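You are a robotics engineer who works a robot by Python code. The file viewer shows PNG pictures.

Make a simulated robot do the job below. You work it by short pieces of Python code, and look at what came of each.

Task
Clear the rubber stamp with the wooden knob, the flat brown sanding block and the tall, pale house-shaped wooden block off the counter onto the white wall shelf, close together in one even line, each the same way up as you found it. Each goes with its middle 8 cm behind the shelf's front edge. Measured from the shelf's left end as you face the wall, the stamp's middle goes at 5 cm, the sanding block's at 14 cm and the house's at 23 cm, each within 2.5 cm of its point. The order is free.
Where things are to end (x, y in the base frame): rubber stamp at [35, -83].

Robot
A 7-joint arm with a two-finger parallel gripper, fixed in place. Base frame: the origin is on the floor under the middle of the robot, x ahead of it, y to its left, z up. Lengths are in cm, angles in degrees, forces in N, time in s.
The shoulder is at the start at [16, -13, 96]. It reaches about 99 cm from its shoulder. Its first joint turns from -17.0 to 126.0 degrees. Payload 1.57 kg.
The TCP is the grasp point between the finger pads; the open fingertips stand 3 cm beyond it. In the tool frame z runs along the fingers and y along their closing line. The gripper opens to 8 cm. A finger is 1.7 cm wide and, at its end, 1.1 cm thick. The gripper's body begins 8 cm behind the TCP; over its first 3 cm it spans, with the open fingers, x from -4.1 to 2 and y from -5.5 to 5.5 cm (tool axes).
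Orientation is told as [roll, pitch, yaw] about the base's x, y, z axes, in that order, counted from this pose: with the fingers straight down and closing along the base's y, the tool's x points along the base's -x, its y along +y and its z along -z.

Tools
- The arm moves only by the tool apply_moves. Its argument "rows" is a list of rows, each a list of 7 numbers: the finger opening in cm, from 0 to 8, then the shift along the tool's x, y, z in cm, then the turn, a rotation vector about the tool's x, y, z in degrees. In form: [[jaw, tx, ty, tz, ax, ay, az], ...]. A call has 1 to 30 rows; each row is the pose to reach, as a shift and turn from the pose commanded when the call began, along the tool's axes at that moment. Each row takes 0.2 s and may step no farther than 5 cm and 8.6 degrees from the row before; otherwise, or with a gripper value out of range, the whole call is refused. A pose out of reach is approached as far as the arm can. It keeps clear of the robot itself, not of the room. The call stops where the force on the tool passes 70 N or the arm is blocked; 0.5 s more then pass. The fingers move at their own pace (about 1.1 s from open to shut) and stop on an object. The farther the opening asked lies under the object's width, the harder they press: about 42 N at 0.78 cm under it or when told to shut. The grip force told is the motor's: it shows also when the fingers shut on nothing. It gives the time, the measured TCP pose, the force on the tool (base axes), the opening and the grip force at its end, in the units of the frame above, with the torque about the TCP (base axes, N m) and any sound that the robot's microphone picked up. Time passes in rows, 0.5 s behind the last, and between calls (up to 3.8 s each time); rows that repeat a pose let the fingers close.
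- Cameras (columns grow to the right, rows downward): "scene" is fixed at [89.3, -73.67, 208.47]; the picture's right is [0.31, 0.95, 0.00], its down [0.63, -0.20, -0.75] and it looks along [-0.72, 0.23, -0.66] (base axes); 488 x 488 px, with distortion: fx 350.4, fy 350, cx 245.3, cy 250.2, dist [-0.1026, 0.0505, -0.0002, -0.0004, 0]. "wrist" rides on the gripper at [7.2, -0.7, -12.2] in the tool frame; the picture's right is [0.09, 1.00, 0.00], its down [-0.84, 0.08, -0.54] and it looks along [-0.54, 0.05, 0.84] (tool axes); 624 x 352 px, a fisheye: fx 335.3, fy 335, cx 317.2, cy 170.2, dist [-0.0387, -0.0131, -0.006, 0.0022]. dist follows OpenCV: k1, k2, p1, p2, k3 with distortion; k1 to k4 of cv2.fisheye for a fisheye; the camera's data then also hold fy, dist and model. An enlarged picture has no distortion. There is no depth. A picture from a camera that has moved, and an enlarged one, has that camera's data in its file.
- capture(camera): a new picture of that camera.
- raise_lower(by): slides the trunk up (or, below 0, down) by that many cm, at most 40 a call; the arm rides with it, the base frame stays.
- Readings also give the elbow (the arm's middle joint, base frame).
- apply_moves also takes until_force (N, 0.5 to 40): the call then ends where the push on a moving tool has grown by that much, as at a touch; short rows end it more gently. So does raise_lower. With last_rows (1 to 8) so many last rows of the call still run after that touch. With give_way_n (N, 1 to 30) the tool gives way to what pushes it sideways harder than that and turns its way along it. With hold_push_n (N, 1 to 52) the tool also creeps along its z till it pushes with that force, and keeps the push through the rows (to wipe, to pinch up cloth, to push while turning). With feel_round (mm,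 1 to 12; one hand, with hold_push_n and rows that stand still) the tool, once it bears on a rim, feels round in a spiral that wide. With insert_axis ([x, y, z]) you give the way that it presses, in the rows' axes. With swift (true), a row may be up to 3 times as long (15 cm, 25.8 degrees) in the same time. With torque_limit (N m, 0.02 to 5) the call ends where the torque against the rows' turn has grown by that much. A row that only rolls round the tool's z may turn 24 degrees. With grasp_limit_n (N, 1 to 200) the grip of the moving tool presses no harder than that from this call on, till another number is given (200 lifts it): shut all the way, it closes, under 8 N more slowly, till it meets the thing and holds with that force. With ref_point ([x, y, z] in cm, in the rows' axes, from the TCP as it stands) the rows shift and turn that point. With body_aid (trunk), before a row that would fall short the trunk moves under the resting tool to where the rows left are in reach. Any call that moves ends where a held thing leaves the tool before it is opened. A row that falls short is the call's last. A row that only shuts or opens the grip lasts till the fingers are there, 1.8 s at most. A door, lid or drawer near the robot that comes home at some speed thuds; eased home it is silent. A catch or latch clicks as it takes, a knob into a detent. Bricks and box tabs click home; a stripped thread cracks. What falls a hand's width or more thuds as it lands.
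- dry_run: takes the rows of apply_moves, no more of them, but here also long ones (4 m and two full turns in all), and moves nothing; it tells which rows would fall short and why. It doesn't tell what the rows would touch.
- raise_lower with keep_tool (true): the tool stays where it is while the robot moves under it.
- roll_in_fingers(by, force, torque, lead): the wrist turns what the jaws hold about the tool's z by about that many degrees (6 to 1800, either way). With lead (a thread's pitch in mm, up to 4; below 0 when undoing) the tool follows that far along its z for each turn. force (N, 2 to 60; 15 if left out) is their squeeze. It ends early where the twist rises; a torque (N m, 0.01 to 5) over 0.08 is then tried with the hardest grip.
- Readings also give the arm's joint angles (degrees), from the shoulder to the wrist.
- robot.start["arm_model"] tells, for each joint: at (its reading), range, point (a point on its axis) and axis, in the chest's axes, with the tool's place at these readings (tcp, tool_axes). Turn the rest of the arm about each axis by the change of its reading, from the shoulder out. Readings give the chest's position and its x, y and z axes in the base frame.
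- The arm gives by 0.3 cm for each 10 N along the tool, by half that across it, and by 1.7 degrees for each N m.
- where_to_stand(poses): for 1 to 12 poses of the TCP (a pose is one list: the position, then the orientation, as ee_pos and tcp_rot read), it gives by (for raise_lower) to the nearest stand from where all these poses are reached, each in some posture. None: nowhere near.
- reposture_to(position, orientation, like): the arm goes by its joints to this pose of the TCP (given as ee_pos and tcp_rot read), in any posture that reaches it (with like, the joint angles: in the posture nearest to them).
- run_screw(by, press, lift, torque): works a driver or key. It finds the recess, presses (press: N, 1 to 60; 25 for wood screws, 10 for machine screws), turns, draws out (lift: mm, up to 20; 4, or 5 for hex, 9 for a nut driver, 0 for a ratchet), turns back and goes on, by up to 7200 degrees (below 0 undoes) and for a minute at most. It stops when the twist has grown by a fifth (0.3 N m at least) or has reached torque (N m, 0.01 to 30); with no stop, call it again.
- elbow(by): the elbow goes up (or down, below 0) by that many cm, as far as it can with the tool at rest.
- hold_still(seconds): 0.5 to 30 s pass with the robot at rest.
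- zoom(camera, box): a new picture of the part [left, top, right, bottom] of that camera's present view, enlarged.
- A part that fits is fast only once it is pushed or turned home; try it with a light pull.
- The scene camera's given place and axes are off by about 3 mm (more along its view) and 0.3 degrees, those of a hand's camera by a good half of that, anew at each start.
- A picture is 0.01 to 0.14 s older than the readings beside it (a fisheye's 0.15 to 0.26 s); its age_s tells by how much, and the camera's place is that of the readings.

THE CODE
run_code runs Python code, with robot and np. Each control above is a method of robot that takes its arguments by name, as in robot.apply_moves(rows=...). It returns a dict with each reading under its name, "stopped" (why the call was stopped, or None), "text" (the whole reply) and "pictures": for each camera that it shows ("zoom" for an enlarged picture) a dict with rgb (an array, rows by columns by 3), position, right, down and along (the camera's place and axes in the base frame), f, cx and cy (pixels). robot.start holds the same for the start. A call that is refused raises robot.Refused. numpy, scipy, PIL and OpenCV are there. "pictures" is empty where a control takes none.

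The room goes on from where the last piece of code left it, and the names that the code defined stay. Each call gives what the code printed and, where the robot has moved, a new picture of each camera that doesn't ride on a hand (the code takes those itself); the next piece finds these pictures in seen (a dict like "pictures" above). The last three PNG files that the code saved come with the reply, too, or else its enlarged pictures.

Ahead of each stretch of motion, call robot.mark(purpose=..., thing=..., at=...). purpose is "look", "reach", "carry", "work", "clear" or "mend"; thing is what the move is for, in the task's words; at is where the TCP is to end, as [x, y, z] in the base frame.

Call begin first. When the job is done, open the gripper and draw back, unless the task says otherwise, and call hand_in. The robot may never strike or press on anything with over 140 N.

Request:
begin()

```text
The code runs in /workdir/runs/start0.
clock: 0.0
ee_pos: [57.28, -17.18, 130.68]
tcp_rot: [0.0, 0.0, 0.0]
wrist_force: [0.0, -0.3, 1.1]
ft_torque: [-0.01, 0.0, 0.03]
width: 7.97
gripper_force: 0.0
joint angles: [11.2, 9.2, 7.2, 57.1, -1.2, 113.7, -4.7]
elbow: [26.25, -14.47, 135.19]
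trunk travel left (down, up): [-53.5, 25.5]
chest position: [16.07, -0.15, 95.96]
chest axes: [[1.0, 0.0, -0.0004], [0.0, 1.0, -0.0001], [0.0004, 0.0001, 1.0]]
at 0 s; pictures: scene
```

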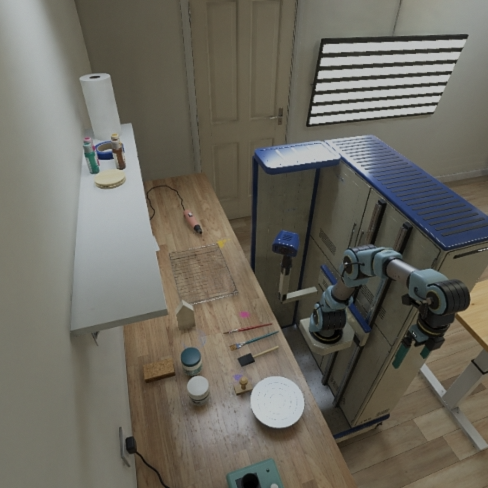

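```python
import json
s=robot.start
for k,v in s.items():
    if k!='pictures': print(k, v)
for c,p in s['pictures'].items():
    print(c,{k:v for k,v in p.items() if k!='rgb'})
from PIL import Image
z1=robot.zoom(camera='scene',box=[130,280,290,440])
z2=robot.zoom(camera='scene',box=[50,190,210,350])
w=robot.capture(camera='wrist')
print({k:v for k,v in z1['pictures']['zoom'].items() if k!='rgb'}, z1['pictures']['zoom']['rgb'].shape)
print({k:v for k,v in w['pictures']['wrist'].items() if k!='rgb'})
Image.fromarray(z1['pictures']['zoom']['rgb']).save('z1.png')
Image.fromarray(z2['pictures']['zoom']['rgb']).save('z2.png')
Image.fromarray(w['pictures']['wrist']['rgb']).save('w.png')
```

```text
stopped None
text clock: 0.0
ee_pos: [57.28, -17.18, 130.68]
tcp_rot: [0.0, 0.0, 0.0]
wrist_force: [0.0, -0.3, 1.1]
ft_torque: [-0.01, 0.0, 0.03]
width: 7.97
gripper_force: 0.0
joint angles: [11.2, 9.2, 7.2, 57.1, -1.2, 113.7, -4.7]
elbow: [26.25, -14.47, 135.19]
trunk travel left (down, up): [-53.5, 25.5]
chest position: [16.07, -0.15, 95.96]
chest axes: [[1.0, 0.0, -0.0004], [0.0, 1.0, -0.0001], [0.0004, 0.0001, 1.0]]
clock 0.0
ee_pos [57.28, -17.18, 130.68]
tcp_rot [0.0, 0.0, 0.0]
wrist_force [0.0, -0.3, 1.1]
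ft_torque [-0.01, 0.0, 0.03]
width 7.97
gripper_force 0.0
joint angles [11.2, 9.2, 7.2, 57.1, -1.2, 113.7, -4.7]
elbow [26.25, -14.47, 135.19]
trunk travel left (down, up) [-53.5, 25.5]
chest position [16.07, -0.15, 95.96]
chest axes [[1.0, 0.0, -0.0004], [0.0, 1.0, -0.0001], [0.0004, 0.0001, 1.0]]
arm_model {'at': [11.23, 9.2, 7.17, 57.12, -1.25, 113.75, -4.66], 'range': [[-15.0, 124.0], [-18.0, 155.0], [-147.0, 147.0], [2.0, 147.0], [-164.0, 164.0], [-115.0, 115.0], [-172.0, 172.0]], 'point': [[-0.04, -13.01, -9.96], [-0.04, -13.01, 0.04], [1.85, -13.39, 11.97], [10.11, -14.54, 39.19], [18.96, -15.35, 47.37], [41.11, -17.15, 57.16], [41.12, -17.15, 50.16]], 'axis': [[0.0004, 0.0001, -1.0], [0.1948, 0.9808, 0.0002], [0.1564, -0.0313, 0.9872], [0.0724, 0.9972, 0.0201], [0.9122, -0.0744, 0.403], [0.0812, 0.9967, 0.0002], [0.0003, 0.0002, -1.0]], 'slides': [False, False, False, False, False, False, False], 'tcp': [41.12, -17.15, 34.66], 'tool_axes': [[-1.0, 0.0, -0.0003], [0.0, 1.0, 0.0002], [0.0003, 0.0002, -1.0]]}
scene {'position': array([ 89.3 , -73.67, 208.47]), 'right': array([0.3071, 0.9517, 0.    ]), 'down': array([ 0.6267, -0.2022, -0.7526]), 'along': array([-0.7163,  0.2311, -0.6585]), 'f': 350.4, 'cx': 245.3, 'cy': 250.2, 'fy': 350.0, 'dist': array([-0.1026,  0.0505, -0.0002, -0.0004,  0.    ]), 'model': 'radial', 'age_s': 0.038}
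wrist {'position': array([ 50.04, -17.84, 142.83]), 'right': array([-9.400e-02,  9.956e-01, -7.000e-04]), 'down': array([0.837 , 0.0794, 0.5415]), 'along': array([ 0.5391,  0.0502, -0.8407]), 'f': 335.3, 'cx': 317.2, 'cy': 170.2, 'fy': 335.0, 'dist': array([-0.0387, -0.0131, -0.006 ,  0.0022]), 'model': 'fisheye', 'age_s': 0.23}
{'position': array([ 89.3 , -73.67, 208.47]), 'right': array([0.3071, 0.9517, 0.    ]), 'down': array([ 0.6267, -0.2022, -0.7526]), 'along': array([-0.7163,  0.2311, -0.6585]), 'f': 1023.4, 'cx': 351.1, 'cy': -87.3, 'age_s': 0.038} (488, 488, 3)
{'position': array([ 50.04, -17.84, 142.83]), 'right': array([-9.400e-02,  9.956e-01, -7.000e-04]), 'down': array([0.837 , 0.0794, 0.5415]), 'along': array([ 0.5391,  0.0502, -0.8407]), 'f': 335.3, 'cx': 317.2, 'cy': 170.2, 'fy': 335.0, 'dist': array([-0.0387, -0.0131, -0.006 ,  0.0022]), 'model': 'fisheye', 'age_s': 0.23}
at 0 s; pictures: z1.png, z2.png, w.png
```

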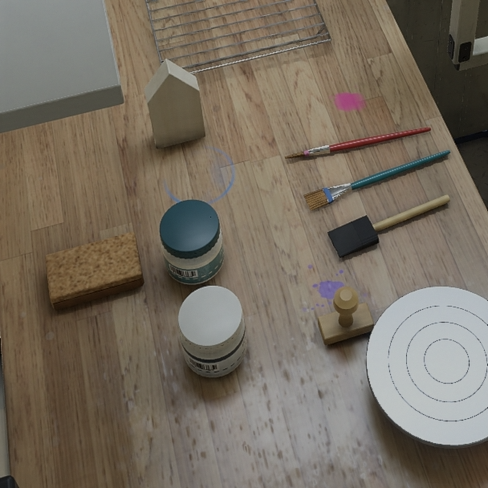

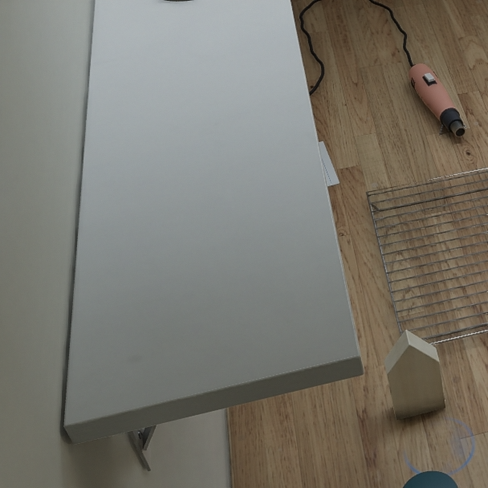

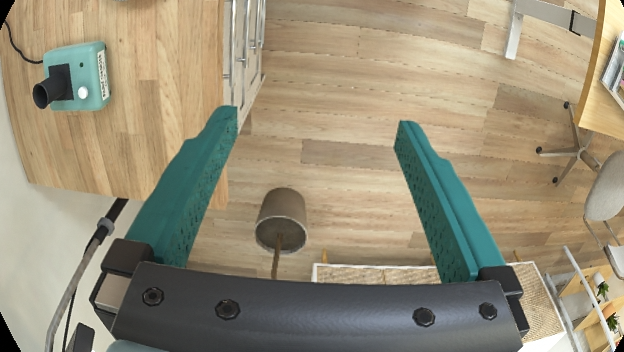

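```python
import cv2
from scipy.spatial.transform import Rotation as Rot
np.set_printoptions(precision=2,suppress=True)
def ray(p,u,v):
    fx=p['f'];fy=p.get('fy',fx)
    K=np.array([[fx,0,p['cx']],[0,fy,p['cy']],[0,0,1.]])
    pt=np.array([[[u,v]]],float)
    m=p.get('model')
    if m=='fisheye': x,y=cv2.fisheye.undistortPoints(pt,K,np.array(p['dist'],float))[0,0]
    elif m=='radial': x,y=cv2.undistortPoints(pt,K,np.array(p['dist'],float))[0,0]
    else: x,y=(u-p['cx'])/fx,(v-p['cy'])/fy
    d=x*np.array(p['right'])+y*np.array(p['down'])+np.array(p['along'])
    return np.array(p['position'],float),d/np.linalg.norm(d)
def hit(p,u,v,val,ax=2):
    o,d=ray(p,u,v); return o+d*(val-o[ax])/d[ax]
def proj(p,P):
    P=np.atleast_2d(np.array(P,float))-p['position']
    C=np.stack([P@p['right'],P@p['down'],P@p['along']],1)
    fx=p['f'];fy=p.get('fy',fx)
    K=np.array([[fx,0,p['cx']],[0,fy,p['cy']],[0,0,1.]])
    m=p.get('model')
    if m=='fisheye': return cv2.fisheye.projectPoints(C[:,None,:],np.zeros(3),np.zeros(3),K,np.array(p['dist'],float))[0][:,0]
    return cv2.projectPoints(C,np.zeros(3),np.zeros(3),K,np.array(p['dist'],float) if m=='radial' else np.zeros(5))[0][:,0]
def tri(*obs):
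    A=np.zeros((3,3));b=np.zeros(3);rs=[ray(*o) for o in obs]
    for o,d in rs:
        M=np.eye(3)-np.outer(d,d);A+=M;b+=M@o
    X=np.linalg.solve(A,b)
    return X,[round(float(np.linalg.norm(np.cross(X-o,d))),2) for o,d in rs]
def zm(cam,box,name,scale=2):
    p=robot.zoom(camera=cam,box=box)['pictures']['zoom']
    im=Image.fromarray(p['rgb']); im=im.resize((im.width*scale,im.height*scale),Image.LANCZOS); im.save(name)
    q=dict(p); q['f']=p['f']*scale; q['cx']=(p['cx']+.5)*scale-.5; q['cy']=(p['cy']+.5)*scale-.5; q['rgb']=np.array(im)
    return q
S0=s['pictures']['scene']; W0=w['pictures']['wrist']; Z1=z1['pictures']['zoom']; Z2=z2['pictures']['zoom']
zs=zm('scene',[218,362,268,412],'a.png')
zb=zm('scene',[134,345,184,395],'b.png')
zh=zm('scene',[160,290,210,340],'c.png')
for z in (130,135,140,145):
    print(z,hit(Z2,360,357,z),hit(Z2,64,427,z),hit(Z2,291,0,z))
```

```text
130 [ 21.45 -75.45 130.  ] [  21.32 -102.38  130.  ] [-48.24 -75.39 130.  ]
135 [ 25.78 -75.34 135.  ] [  25.65 -100.55  135.  ] [-39.48 -75.28 135.  ]
140 [ 30.1  -75.23 140.  ] [ 29.98 -98.72 140.  ] [-30.71 -75.17 140.  ]
145 [ 34.42 -75.11 145.  ] [ 34.31 -96.89 145.  ] [-21.95 -75.06 145.  ]
at 0 s; pictures: a.png, b.png, c.png
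```

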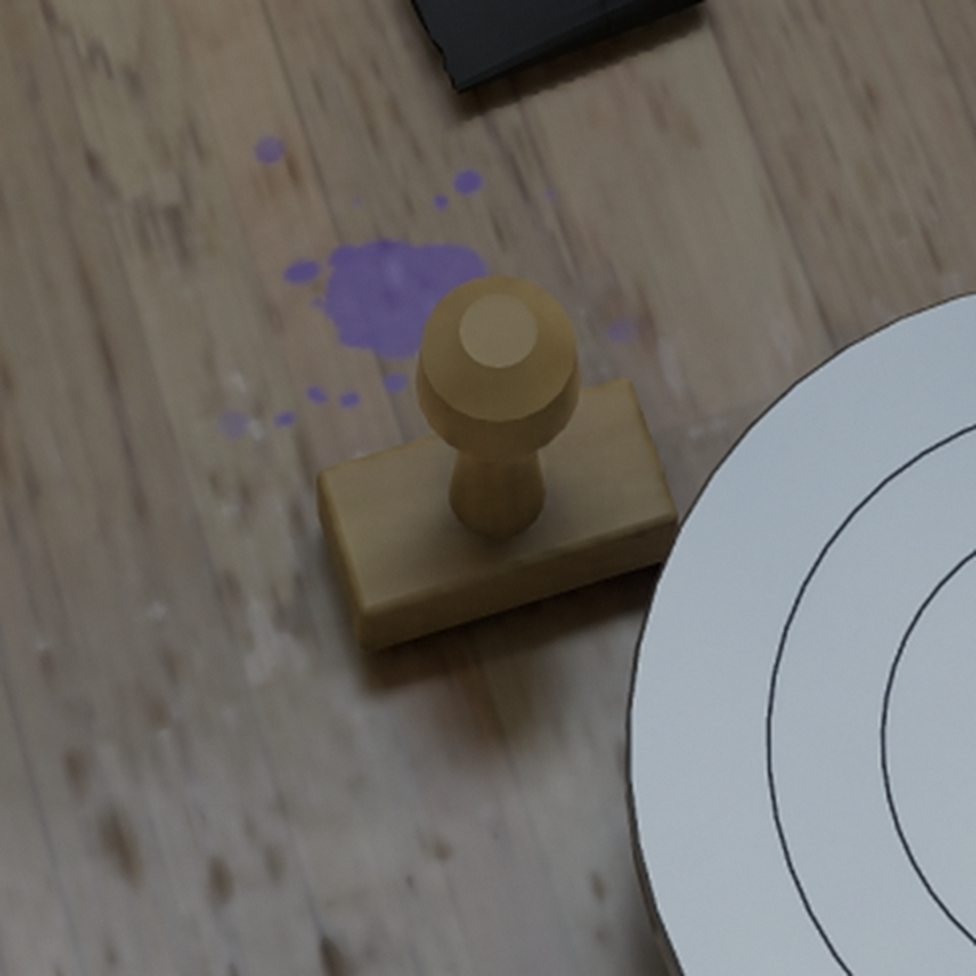

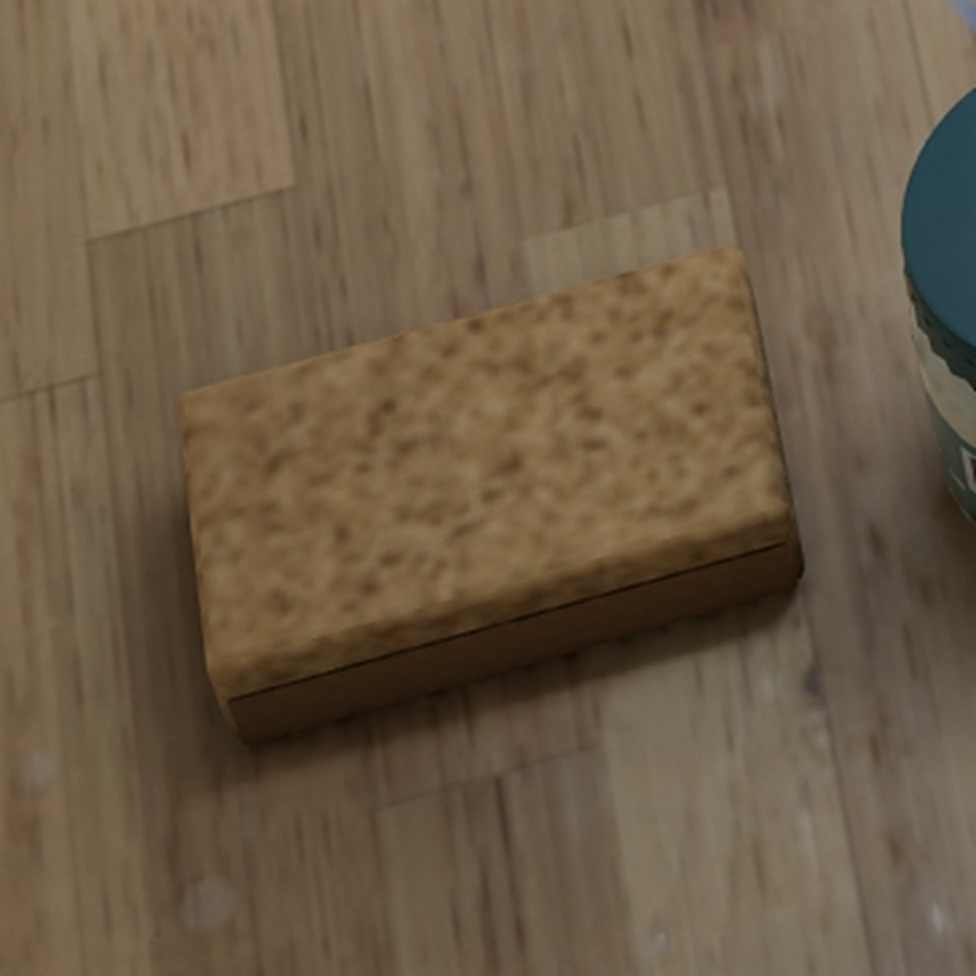

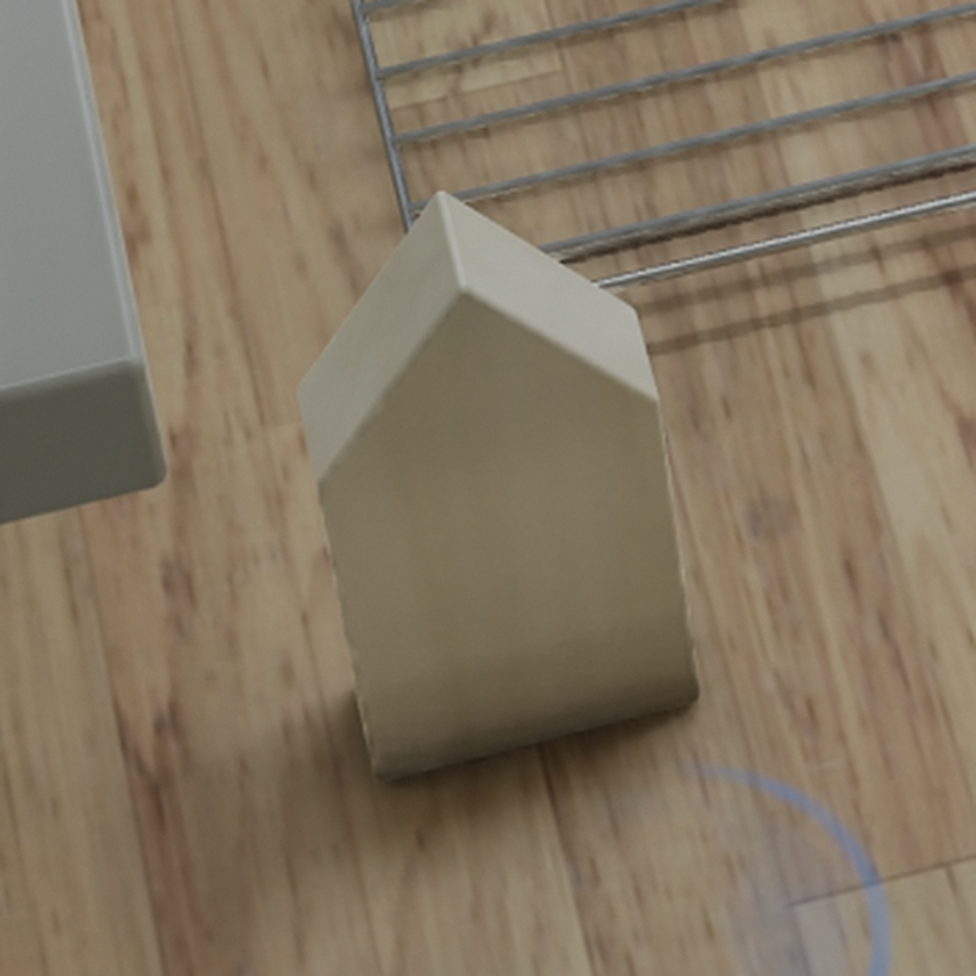

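```python
zt=zm('scene',[215,418,285,488],'a.png')
zw=zm('wrist',[20,0,140,120],'b.png',scale=2)
print(zw['rgb'].shape)
Image.fromarray(S0['rgb']).resize((1464,1464),Image.LANCZOS).save('c.png')
for z in (149,150,151,152,153):
    print(z,hit(zh,137,360,z),hit(Z2,64,427,z))
for z in (75,80,85,90,95):
    print(z,hit(Z2,229,408,z),hit(Z2,232,487,z),hit(Z1,380,0,z),hit(Z1,487,208,z),hit(W0,224,50,z),hit(W0,227,205,z),hit(W0,28,183,z))
```

```text
(1248, 1248, 3)
149 [ 37.73 -75.04 149.  ] [ 37.78 -95.43 149.  ]
150 [ 38.59 -75.02 150.  ] [ 38.64 -95.06 150.  ]
151 [ 39.46 -74.99 151.  ] [ 39.51 -94.7  151.  ]
152 [ 40.33 -74.97 152.  ] [ 40.38 -94.33 152.  ]
153 [ 41.19 -74.95 153.  ] [ 41.24 -93.96 153.  ]
75 [-22.16 -97.9   75.  ] [ -7.39 -98.24  75.  ] [-31.51 -29.21  75.  ] [ 13.9  -28.08  75.  ] [ 65.61 -35.98  75.  ] [106.82 -36.72  75.  ] [ 109.08 -118.62   75.  ]
80 [-17.99 -96.99  80.  ] [ -3.76 -97.32  80.  ] [-26.99 -30.88  80.  ] [ 16.72 -29.78  80.  ] [ 64.46 -34.64  80.  ] [102.63 -35.33  80.  ] [ 104.73 -111.19   80.  ]
85 [-13.81 -96.09  85.  ] [ -0.14 -96.4   85.  ] [-22.46 -32.54  85.  ] [ 19.55 -31.49  85.  ] [ 63.32 -33.31  85.  ] [ 98.45 -33.94  85.  ] [ 100.38 -103.76   85.  ]
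90 [ -9.64 -95.18  90.  ] [  3.48 -95.48  90.  ] [-17.94 -34.21  90.  ] [ 22.37 -33.2   90.  ] [ 62.17 -31.97  90.  ] [ 94.26 -32.54  90.  ] [ 96.03 -96.33  90.  ]
95 [ -5.46 -94.27  95.  ] [  7.1  -94.56  95.  ] [-13.41 -35.87  95.  ] [ 25.2  -34.91  95.  ] [ 61.02 -30.63  95.  ] [ 90.08 -31.15  95.  ] [ 91.67 -88.9   95.  ]
at 0 s; pictures: a.png, b.png, c.png
```

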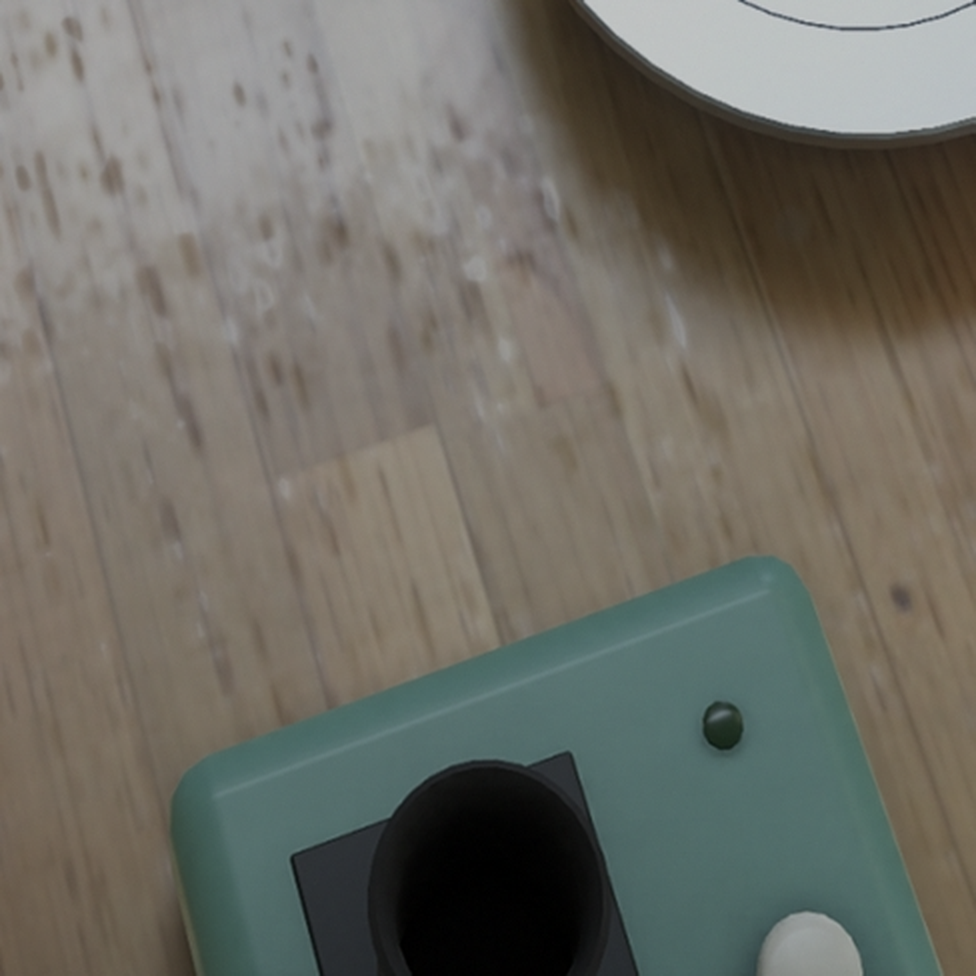

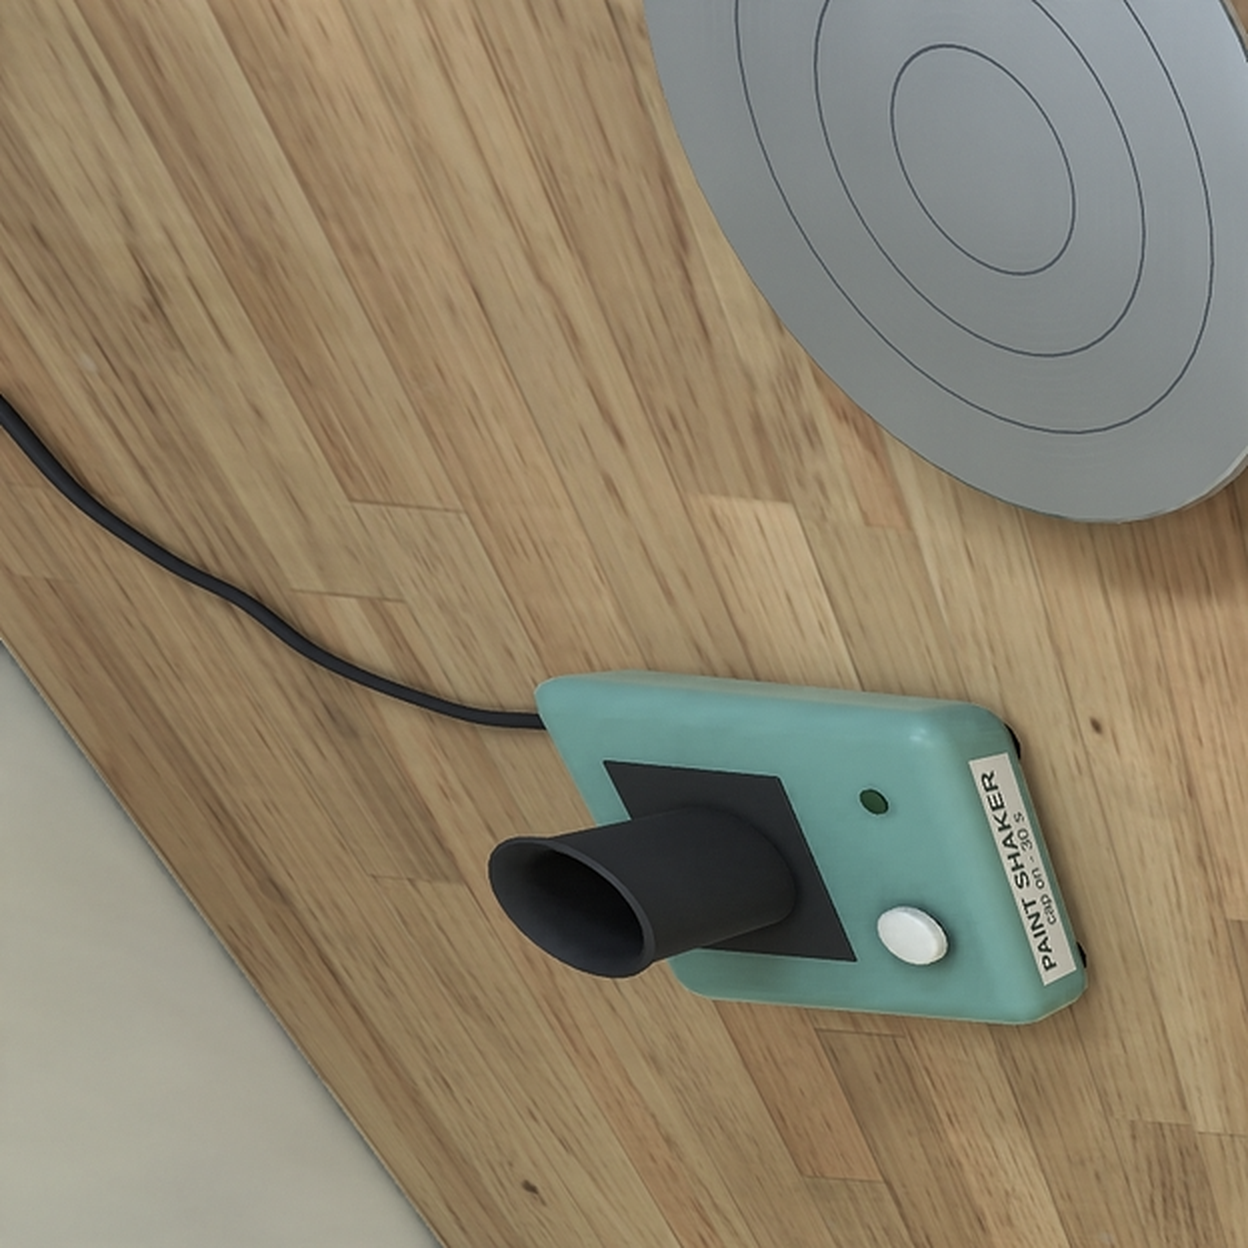

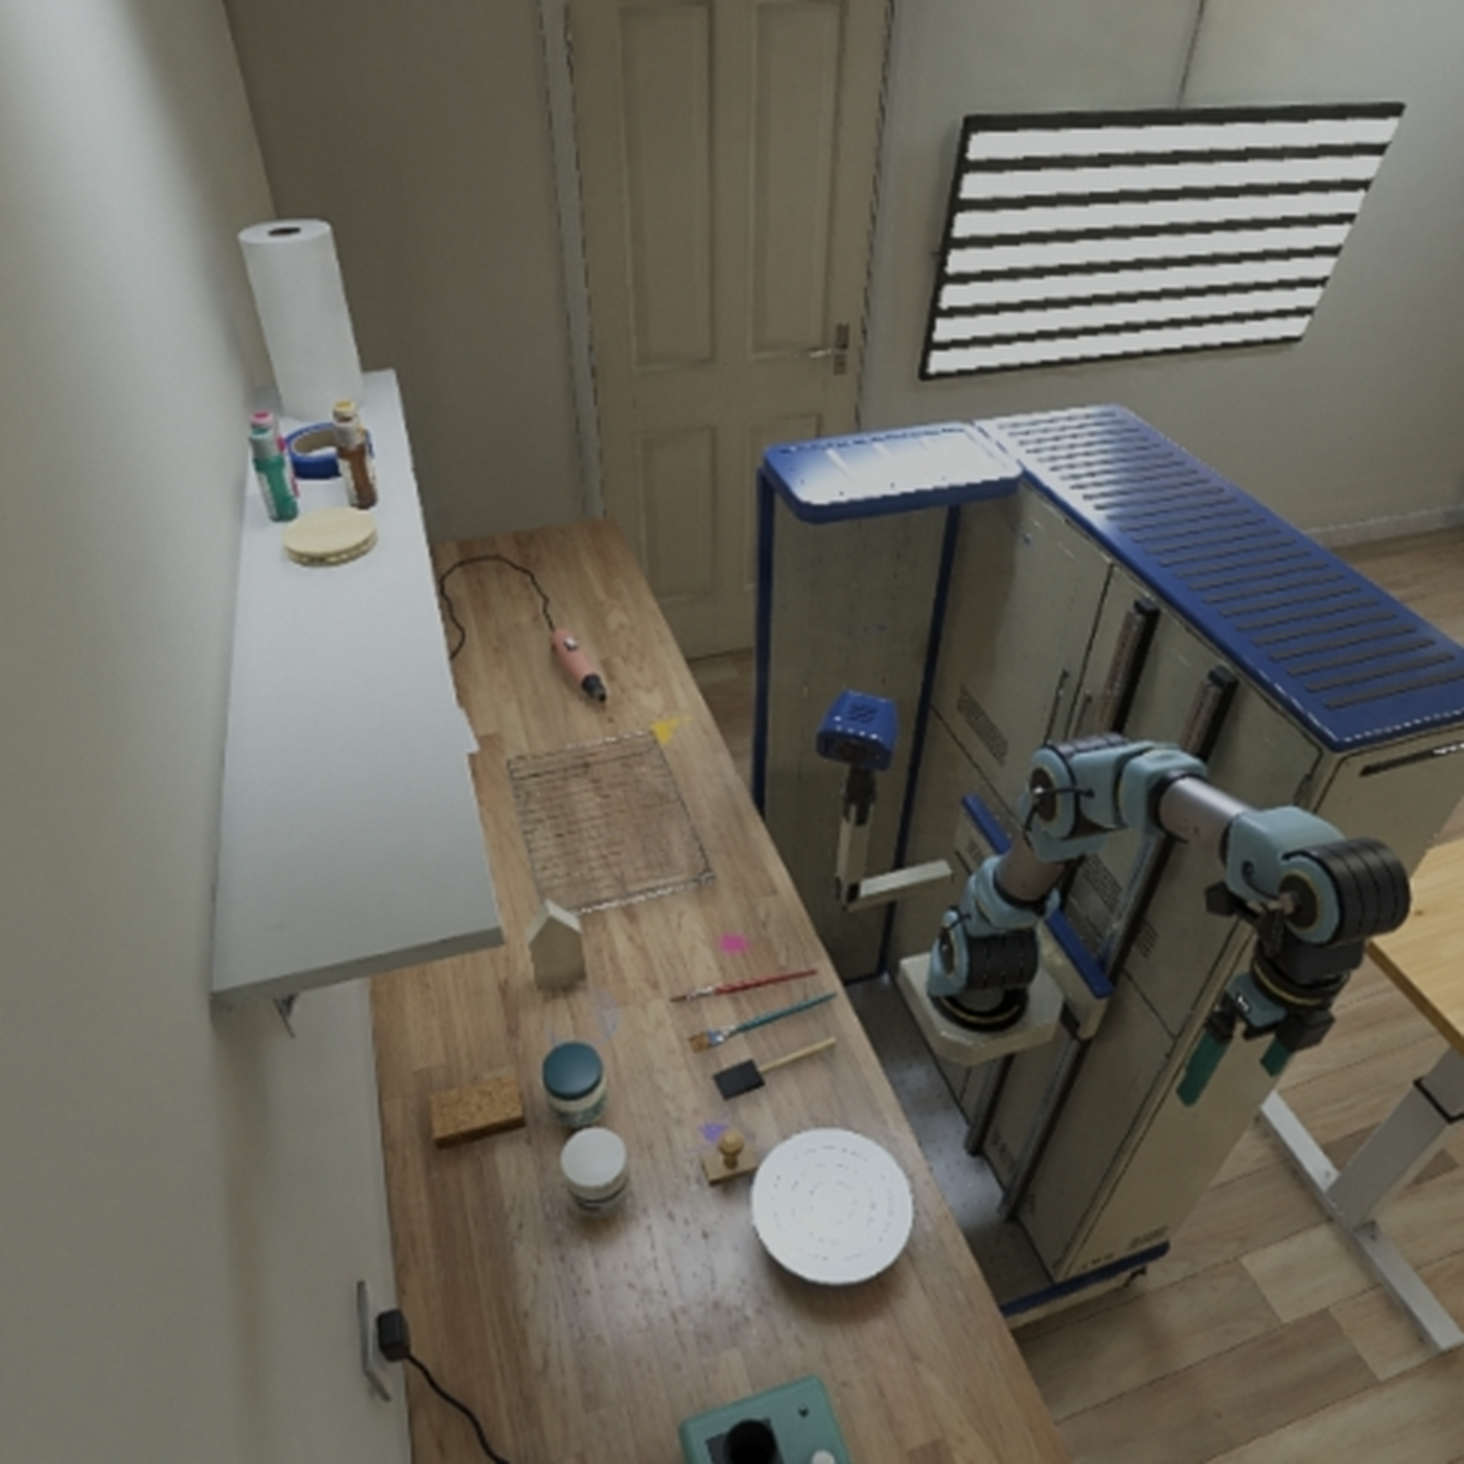

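```python
print(tri((zt,902,598),(zw,1096,725)))
print(tri((zt,433,427),(zw,793,502)))
print(tri((zt,722,722),(zw,873,800)))
print(tri((zt,570,753),(zw,779,777)))
print(tri((zt,293,858),(zw,604,761)))
print('turntable',tri((Z1,446.5,360.5),(zw,980,160)))
```

```text
(array([ 59.19, -51.95,  90.9 ]), [0.45, 0.45])
(array([ 52.33, -61.26,  90.74]), [0.41, 0.41])
(array([ 61.67, -57.63,  96.57]), [0.45, 0.45])
(array([ 61.18, -60.97,  96.47]), [0.45, 0.45])
(array([ 61.21, -67.25,  96.55]), [0.43, 0.43])
turntable (array([ 42.63, -47.29,  96.11]), [0.34, 0.34])
at 0 s; pictures: none, as the robot has not moved
```

```python
ZC=91
def above(p,u,v,P):
    o,d=ray(p,u,v); t=((P[:2]-o[:2])@d[:2])/(d[:2]@d[:2]); return o+t*d
# house
a=hit(zh,380,782,ZC);b=hit(zh,699,699,ZC);print('house base',a,b)
print('eaves',above(zh,320,484,a),above(zh,658,402,b),'ridge',above(zh,463,291,(a+b)/2))
zr=above(zh,463,291,(a+b)/2)[2]; print('ridge back',hit(zh,441,190,zr))
# block
a=hit(zb,243,745,ZC);b=hit(zb,800,588,ZC);print('block base',a,b)
t1=above(zb,212,665,a);t2=above(zb,790,508,b);print(t1,t2)
print([hit(zb,*q,t1[2]) for q in [(180,394),(740,243),(790,508),(212,665)]])
# stamp
a=hit(zs,368,652,ZC+.5);print('stamp base',a); t=above(zs,360,610,a);print(t)
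c=[hit(zs,*q,t[2]) for q in [(320,472),(630,377),(677,515),(360,610)]];print(c)
cc=np.mean(c,0);print(cc,above(zs,498,330,cc),above(zs,498,350,cc),above(zs,498,385,cc))
print('knob dia',np.linalg.norm(hit(zs,417,380,97)-hit(zs,581,380,97)),'neck',np.linalg.norm(hit(zs,450,495,93)-hit(zs,546,495,93)))
# jars
for name,bot,top,l,r in [('teal',(197,285),(190,226),(160,226),(220,226)),('white',(216,377),(211,316),(179,316),(242,316))]:
    B=hit(Z1,*bot,ZC); print(name,'front bottom',B,[ (hit(Z1,*top,z),np.linalg.norm(hit(Z1,*l,z)-hit(Z1,*r,z)).round(1)) for z in (97,99,101)])
print('turntable',hit(Z1,446.5,360.5,96.3),hit(Z1,367,360.5,96.3),hit(Z1,440,287,96.3))
print('shelf',hit(zh,137,360,40,0),hit(zh,163,483,40,0))
for q in [(110,184),(93,172),(121,168)]: print(hit(S0,*q,151.6))
print('bracket',hit(Z2,150,470,-94.5,1),hit(Z2,130,433,-94.5,1))
```

```text
house base [  0.39 -73.14  91.  ] [  0.36 -66.3   91.  ]
eaves [  0.39 -73.1  100.96] [  0.37 -66.21 100.9 ] ridge [  0.38 -69.65 105.66]
ridge back [ -2.35 -69.6  105.66]
block base [ 19.95 -88.81  91.  ] [ 20.   -78.19  91.  ]
[ 19.95 -88.81  94.03] [ 19.99 -78.    93.86]
[array([ 14.07, -88.87,  94.03]), array([ 14.12, -78.02,  94.03]), array([ 20.09, -77.99,  94.03]), array([ 19.95, -88.81,  94.03])]
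stamp base [ 34.31 -59.08  91.5 ]
[ 34.28 -59.19  93.12]
[array([ 31.54, -59.14,  93.12]), array([ 31.53, -53.09,  93.12]), array([ 34.35, -53.12,  93.12]), array([ 34.28, -59.19,  93.12])]
[ 32.92 -56.14  93.12] [ 32.93 -56.11  99.04] [ 32.93 -56.11  98.34] [ 32.93 -56.12  97.09]
knob dia 2.964186954504353 neck 1.7725233763297121
teal front bottom [ 21.94 -71.88  91.  ] [(array([ 17.47, -71.24,  97.  ]), np.float64(7.4)), (array([ 18.76, -71.28,  99.  ]), np.float64(7.2)), (array([ 20.05, -71.33, 101.  ]), np.float64(7.1))]
white front bottom [ 33.79 -72.06  91.  ] [(array([ 29.62, -71.2 ,  97.  ]), np.float64(7.2)), (array([ 30.69, -71.25,  99.  ]), np.float64(7.1)), (array([ 31.76, -71.29, 101.  ]), np.float64(6.9))]
turntable [ 42.35 -47.4   96.3 ] [ 39.64 -55.8   96.3 ] [ 33.99 -44.86  96.3 ]
shelf [ 40.   -74.98 151.62] [ 40.   -75.01 149.52]
[-16.72 -85.17 151.6 ]
[-27.09 -90.68 151.6 ]
[-26.75 -81.27 151.6 ]
bracket [ 29.62 -94.5  131.46] [ 29.93 -94.5  137.28]
at 0 s; pictures: none, as the robot has not moved
```

```python
from PIL import ImageDraw
R0=np.diag([-1.,1,-1])
def Rof(rpy): return Rot.from_euler('xyz',rpy,degrees=True).as_matrix()@R0
def rpyof(R): return Rot.from_matrix(R@R0).as_euler('xyz',degrees=True)
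def Rtool(th,yaw=0,camup=True):
    # points to the wall (-y), th below level, yaw towards +x
    t=np.radians(th); z=np.array([0,-np.cos(t),-np.sin(t)]); x=np.array([0,-np.sin(t),np.cos(t)])*(1 if camup else -1)
    return Rot.from_euler('z',yaw,degrees=True).as_matrix()@np.stack([x,np.cross(z,x),z],1)
def overlay(p,pts,name,lines=()):
    im=Image.fromarray(p['rgb']).copy(); d=ImageDraw.Draw(im)
    for u,v in (proj(p,pts) if len(pts) else []): d.ellipse([u-3,v-3,u+3,v+3],outline=(255,0,0))
    for L in lines: d.line([tuple(q) for q in proj(p,L)],fill=(255,255,0))
    im.save(name)
zg=zm('scene',[380,285,470,375],'a.png')
P=np.array(s['ee_pos']);R=Rof(s['tcp_rot'])
T=lambda L:[P+R@np.array(q) for q in L]
overlay(zg,T([(0,0,0),(7.2,-.7,-12.2),(0,4,3),(0,-4,3)]),'a.png',[T([(-4.1,-5.5,z),(2,-5.5,z),(2,5.5,z),(-4.1,5.5,z),(-4.1,-5.5,z)]) for z in (-8,-11)])
zj=zm('scene',[160,340,230,410],'b.png')
for cu in (True,False):
  for th in (45,50,55,60):
    r=robot.where_to_stand(poses=[[26,-79.5,155.6,*rpyof(Rtool(th,0,cu))],[26,-79.5,157.6,*rpyof(Rtool(th,0,cu))]])
    print(cu,th,r['text'])
```

```text
True 45 by: None
True 50 by: None
True 55 by: None
True 60 by: None
False 45 by: None
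False 50 by: None
False 55 by: None
False 60 by: None
at 0 s; pictures: scene, a.png, b.png
```

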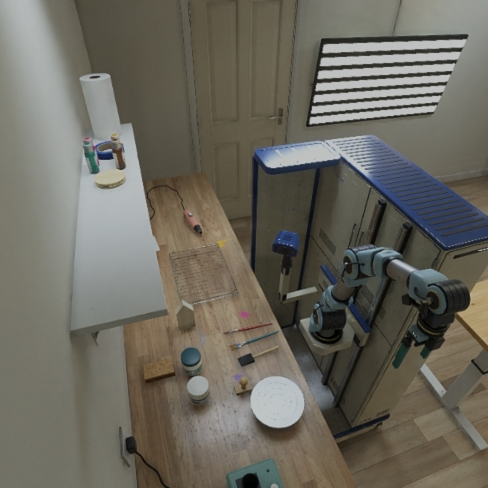

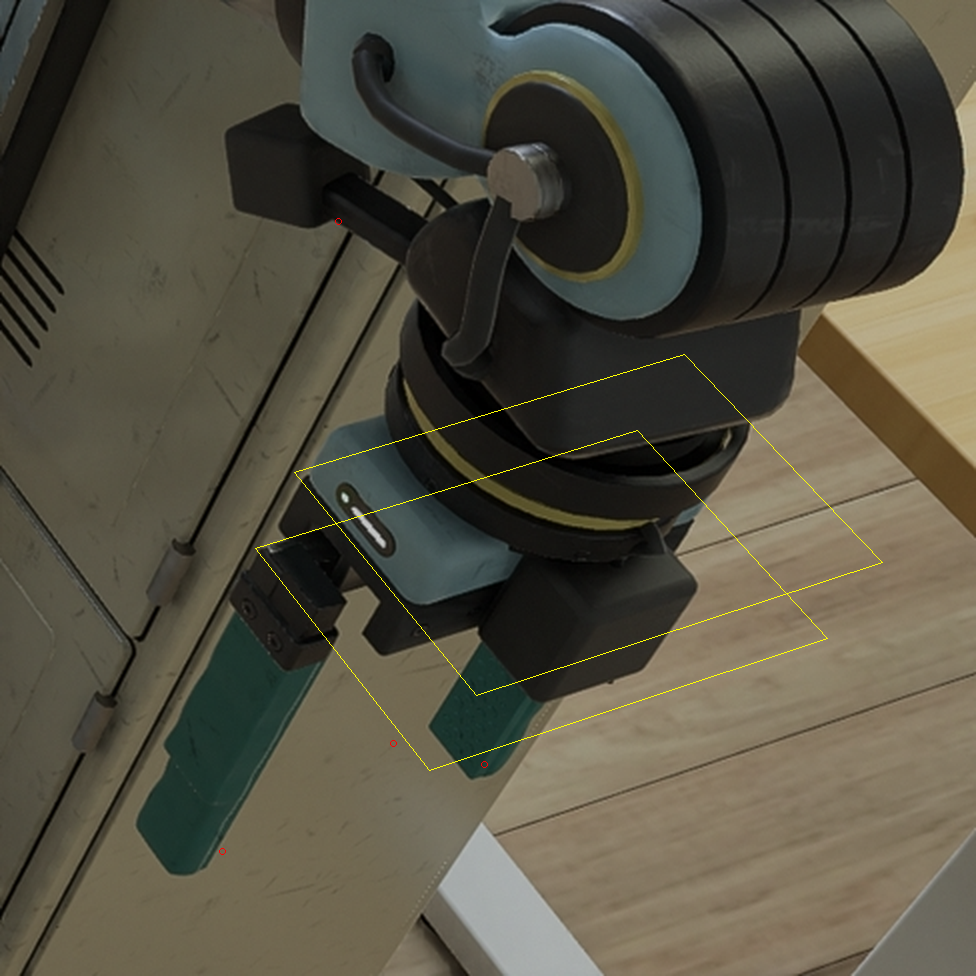

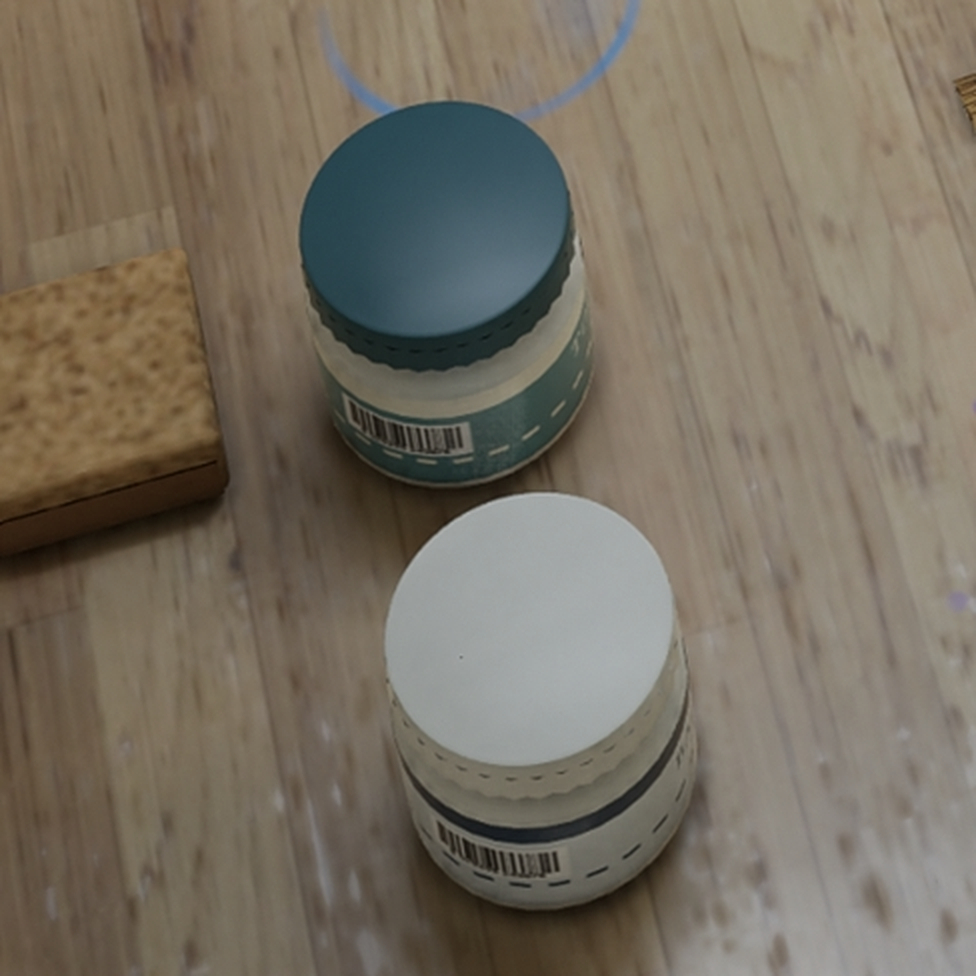

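```python
AM=s['arm_model']; q0=np.array(AM['at']); PT=np.array(AM['point']); AX=np.array(AM['axis']); AX/=np.linalg.norm(AX,axis=1)[:,None]; RG=np.array(AM['range'])
CH=np.array(s['chest position'])
def fk(q,lift=0,full=False):
    Rm=np.eye(3);t=np.zeros(3);pts=[]
    for i in range(7):
        pts.append(Rm@PT[i]+t)
        Ri=Rot.from_rotvec(AX[i]*np.radians(q[i]-q0[i])).as_matrix()
        t=t+Rm@(PT[i]-Ri@PT[i]);Rm=Rm@Ri
    o=CH+[0,0,lift]
    Pp=Rm@np.array(AM['tcp'])+t+o; Rr=Rm@np.array(AM['tool_axes']).T
    return (Pp,Rr,np.array(pts)+o) if full else (Pp,Rr)
print(np.linalg.norm(PT[3]-PT[1]),np.linalg.norm(PT[5]-PT[3]))
for q4 in (2,10,20,30,40):
    q=q0.copy();q[3]=q4;pp=fk(q,0,True)[2];print(q4,np.linalg.norm(pp[5]-pp[1]))
for cu in (True,False):
  for th in (10,20,25,30,35,40,45,50):
    Rr=Rtool(th,0,cu);Pp=np.array([26,-79.5,155.6])
    r=robot.where_to_stand(poses=[[*Pp,*rpyof(Rr)]])
    print(cu,th,r['text'],np.linalg.norm(Pp-22.5*Rr[:,2]-[16,-13.16,121.5]).round(1))
def rel(Pc,Rc,Pt,Rt,jaw):
    return [float(jaw),*map(float,Rc.T@(np.array(Pt)-Pc)),*map(float,Rot.from_matrix(Rc.T@Rt).as_rotvec(degrees=True))]
for th in (40,45,50,55):
    r=robot.dry_run(rows=[rel(P,R,[35,-55,125],Rtool(70,20,False),8),rel(P,R,[26,-79.5,155.6-25.5],Rtool(th,0,False),8)]);print(th,r['text'])
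```

```text
40.47327389772169 35.92677274679706
2 76.12262921513327
10 76.39080323603395
20 76.20453474580144
30 75.44038276496498
40 74.10422710440837
True 10 by: 20.0 59.1
True 20 by: 20.0 62.4
True 25 by: 20.0 64.1
True 30 by: 20.0 66.0
True 35 by: 20.0 67.9
True 40 by: None 69.8
True 45 by: None 71.7
True 50 by: None 73.7
False 10 by: 20.0 59.1
False 20 by: 20.0 62.4
False 25 by: 20.0 64.1
False 30 by: 20.0 66.0
False 35 by: 20.0 67.9
False 40 by: None 69.8
False 45 by: None 71.7
False 50 by: None 73.7
40 every row is in reach
45 every row is in reach
50 every row is in reach
55 every row is in reach
at 0 s; pictures: scene
```

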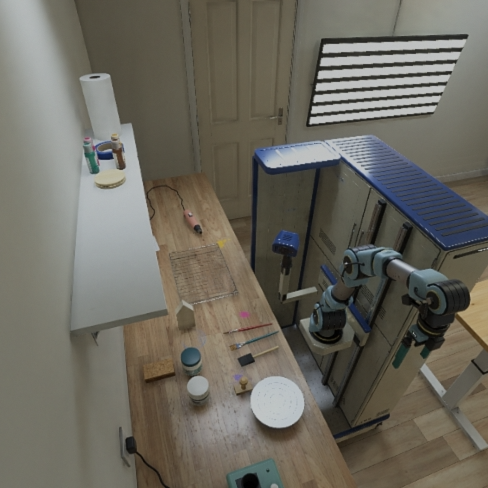

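```python
from scipy.interpolate import PchipInterpolator
def RT(th,yaw): return Rtool(th,yaw,False)
cur=dict(w=np.array([*s['ee_pos'],90,90,8.]),last=s)
def plan(wps,v=4.2,wv=7.0,ramp=3,start=None):
    W=np.array([cur['w'] if start is None else start]+[list(x) for x in wps],float)
    seg=[max(np.linalg.norm(b[:3]-a[:3])/v,np.linalg.norm(b[3:5]-a[3:5])/wv,1e-3) for a,b in zip(W[:-1],W[1:])]
    t=np.r_[0,np.cumsum(seg)]; f=PchipInterpolator(t,W); tt=np.linspace(0,t[-1],400); D=f(tt)
    c=np.r_[0,np.cumsum(np.maximum(np.linalg.norm(np.diff(D[:,:3],axis=0),axis=1)/v,np.linalg.norm(np.diff(D[:,3:5],axis=0),axis=1)/wv)+1e-9)]
    n=1
    while True:
        k=np.arange(n); sp=np.minimum(1,np.minimum(k+.7,n-k-.3)/ramp)
        if sp.sum()>=c[-1]: break
        n+=1
    return f(np.interp(np.cumsum(sp)/sp.sum()*c[-1],c,tt))
def rows_of(path,start=None):
    a=cur['w'] if start is None else start
    Rc=cur.get('R') if (start is None and cur.get('R') is not None) else RT(a[3],a[4])
    return [rel(a[:3],Rc,p[:3],RT(p[3],p[4]),np.clip(p[5],0,8)) for p in path]
def show(r):
    print(r['text'])
def go(path,**kw):
    r=robot.apply_moves(rows=rows_of(path),**kw); cur['last']=r
    cur['w']=np.array(path[-1],float); cur['R']=None
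    if r['stopped']: print('STOPPED',r['stopped'])
    show(r); print('aim',cur['w'],'err',np.array(r['ee_pos'])-cur['w'][:3],Rot.from_matrix(Rof(r['tcp_rot'])@RT(*cur['w'][3:5]).T).as_rotvec(degrees=True))
    return r
def sim(path,q=None,lift=None,every=3):
    q=np.array(cur['last']['joint angles'] if q is None else q,float)
    if lift is None: lift=cur['last']['chest position'][2]-CH[2]
    for i,p in enumerate(path):
        Rt=RT(p[3],p[4])
        for it in range(15):
            Pp,Rr=fk(q,lift); e=np.r_[p[:3]-Pp,20*Rot.from_matrix(Rt@Rr.T).as_rotvec()]
            if np.linalg.norm(e)<.02:break
            J=np.zeros((6,7))
            for j in range(7):
                d=q.copy();d[j]+=.1;P2,R2=fk(d,lift);J[:,j]=np.r_[P2-Pp,20*Rot.from_matrix(R2@Rr.T).as_rotvec()]/.1
            q=np.clip(q+J.T@np.linalg.solve(J@J.T+.003*np.eye(6),e),RG[:,0],RG[:,1])
        if i%every==0 or i==len(path)-1:
            pp=fk(q,lift,True)[2];print(i,p[:5].round(0),'q',q.round(0),'elb',pp[3].round(0),'wr',pp[5].round(0),round(np.linalg.norm(e),2))
    return q
print(RT(90,90).round(2))
pa=plan([[44,-39,120,68,48,6.5],[31.1,-51.6,104.6,45,21,5.5]])
print(len(pa)); q=sim(pa); print(robot.dry_run(rows=rows_of(pa))['text'])
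pb=plan([[32.9,-56.3,97.5,34,21,5.5]],start=pa[-1],v=2.5); q=sim(pb,q)
print(robot.dry_run(rows=rows_of(np.r_[pa,pb]))['text'])
```

```text
[[-1.  0.  0.]
 [ 0.  1. -0.]
 [-0.  0. -1.]]
16
0 [ 57. -18. 130.  89.  89.] q [ 12.   8.   7.  58.  -1. 113.  -4.] elb [ 26. -15. 135.] wr [ 57. -18. 153.] 0.0
3 [ 53. -26. 128.  83.  74.] q [19. -1.  0. 75.  0. 99. -3.] elb [ 19. -14. 136.] wr [ 50. -25. 150.] 0.0
6 [ 47. -35. 123.  74.  57.] q [ 26. -10.  -7.  93.  -1.  81.   0.] elb [ 13. -12. 136.] wr [ 42. -31. 145.] 0.01
9 [ 41. -42. 117.  63.  41.] q [ 33. -17. -12. 111.  -6.  59.   6.] elb [  9.  -9. 136.] wr [ 34. -35. 137.] 0.01
12 [ 35. -49. 109.  52.  28.] q [ 43. -18. -14. 128. -14.  32.  13.] elb [  9.  -8. 135.] wr [ 29. -37. 127.] 0.58
15 [ 31. -52. 105.  45.  21.] q [ 53. -16. -12. 137. -21.  14.  21.] elb [ 11.  -8. 136.] wr [ 25. -37. 121.] 0.02
every row is in reach
0 [ 31. -52. 104.  44.  21.] q [ 54. -15. -12. 138. -22.  13.  22.] elb [ 11.  -8. 136.] wr [ 25. -37. 120.] 0.01
3 [ 32. -54. 100.  38.  21.] q [ 85.  -8.  15. 142. -17.  -7.  18.] elb [ 17. -11. 136.] wr [ 26. -38. 114.] 0.04
6 [ 33. -56.  98.  34.  21.] q [ 92.  -1.  23. 144.   0. -19.   1.] elb [ 17. -16. 136.] wr [ 26. -39. 110.] 0.01
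every row is in reach
at 0 s; pictures: scene
```

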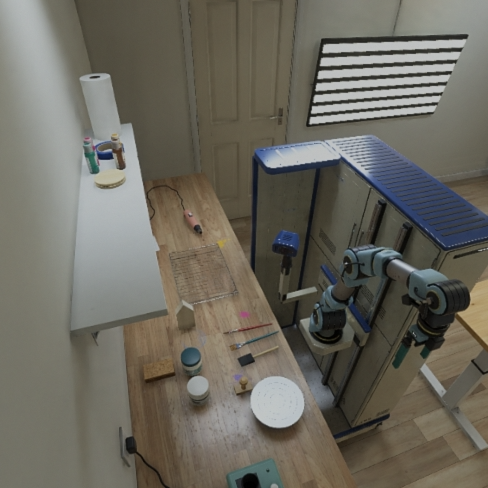

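```python
robot.mark(purpose='reach',thing='rubber stamp',at=[32.9,-56.3,97.5])
r=go(pa)
print(r['pictures'].keys())
def wcap(name='w.png'):
    p=robot.capture(camera='wrist')['pictures']['wrist']
    im=Image.fromarray(p['rgb']).resize((1248,704),Image.LANCZOS); im.save(name)
    q=dict(p); q['f']=p['f']*2;q['fy']=p['fy']*2;q['cx']=p['cx']*2+.5;q['cy']=p['cy']*2+.5;q['rgb']=np.array(im);return q
W1=wcap()
overlay(W1,[(32.93,-56.11,99.04),(31.54,-59.14,93.12),(31.53,-53.09,93.12),(34.35,-53.12,93.12),(34.28,-59.19,93.12)],'w.png')
```

```text
clock: 3.8
ee_pos: [31.11, -51.64, 104.66]
tcp_rot: [0.0, -45.0, -69.0]
wrist_force: [-0.3, -0.1, 1.0]
ft_torque: [-0.02, 0.01, -0.01]
width: 5.66
gripper_force: 0.0
joint angles: [67.1, -15.5, -1.2, 137.0, -3.6, 13.5, 3.9]
elbow: [13.08, -6.64, 136.06]
joints allow a turn about the tool's z of: [100.0, -210.0]
trunk travel left (down, up): [-53.5, 25.5]
chest position: [16.05, -0.16, 96.0]
chest axes: [[1.0, 0.0, -0.0002], [0.0, 1.0, 0.0], [0.0002, 0.0, 1.0]]
aim [ 31.1 -51.6 104.6  45.   21.    5.5] err [ 0.01 -0.04  0.06] [ 0. -0. -0.]
dict_keys([])
at 4 s; pictures: scene, w.png
```

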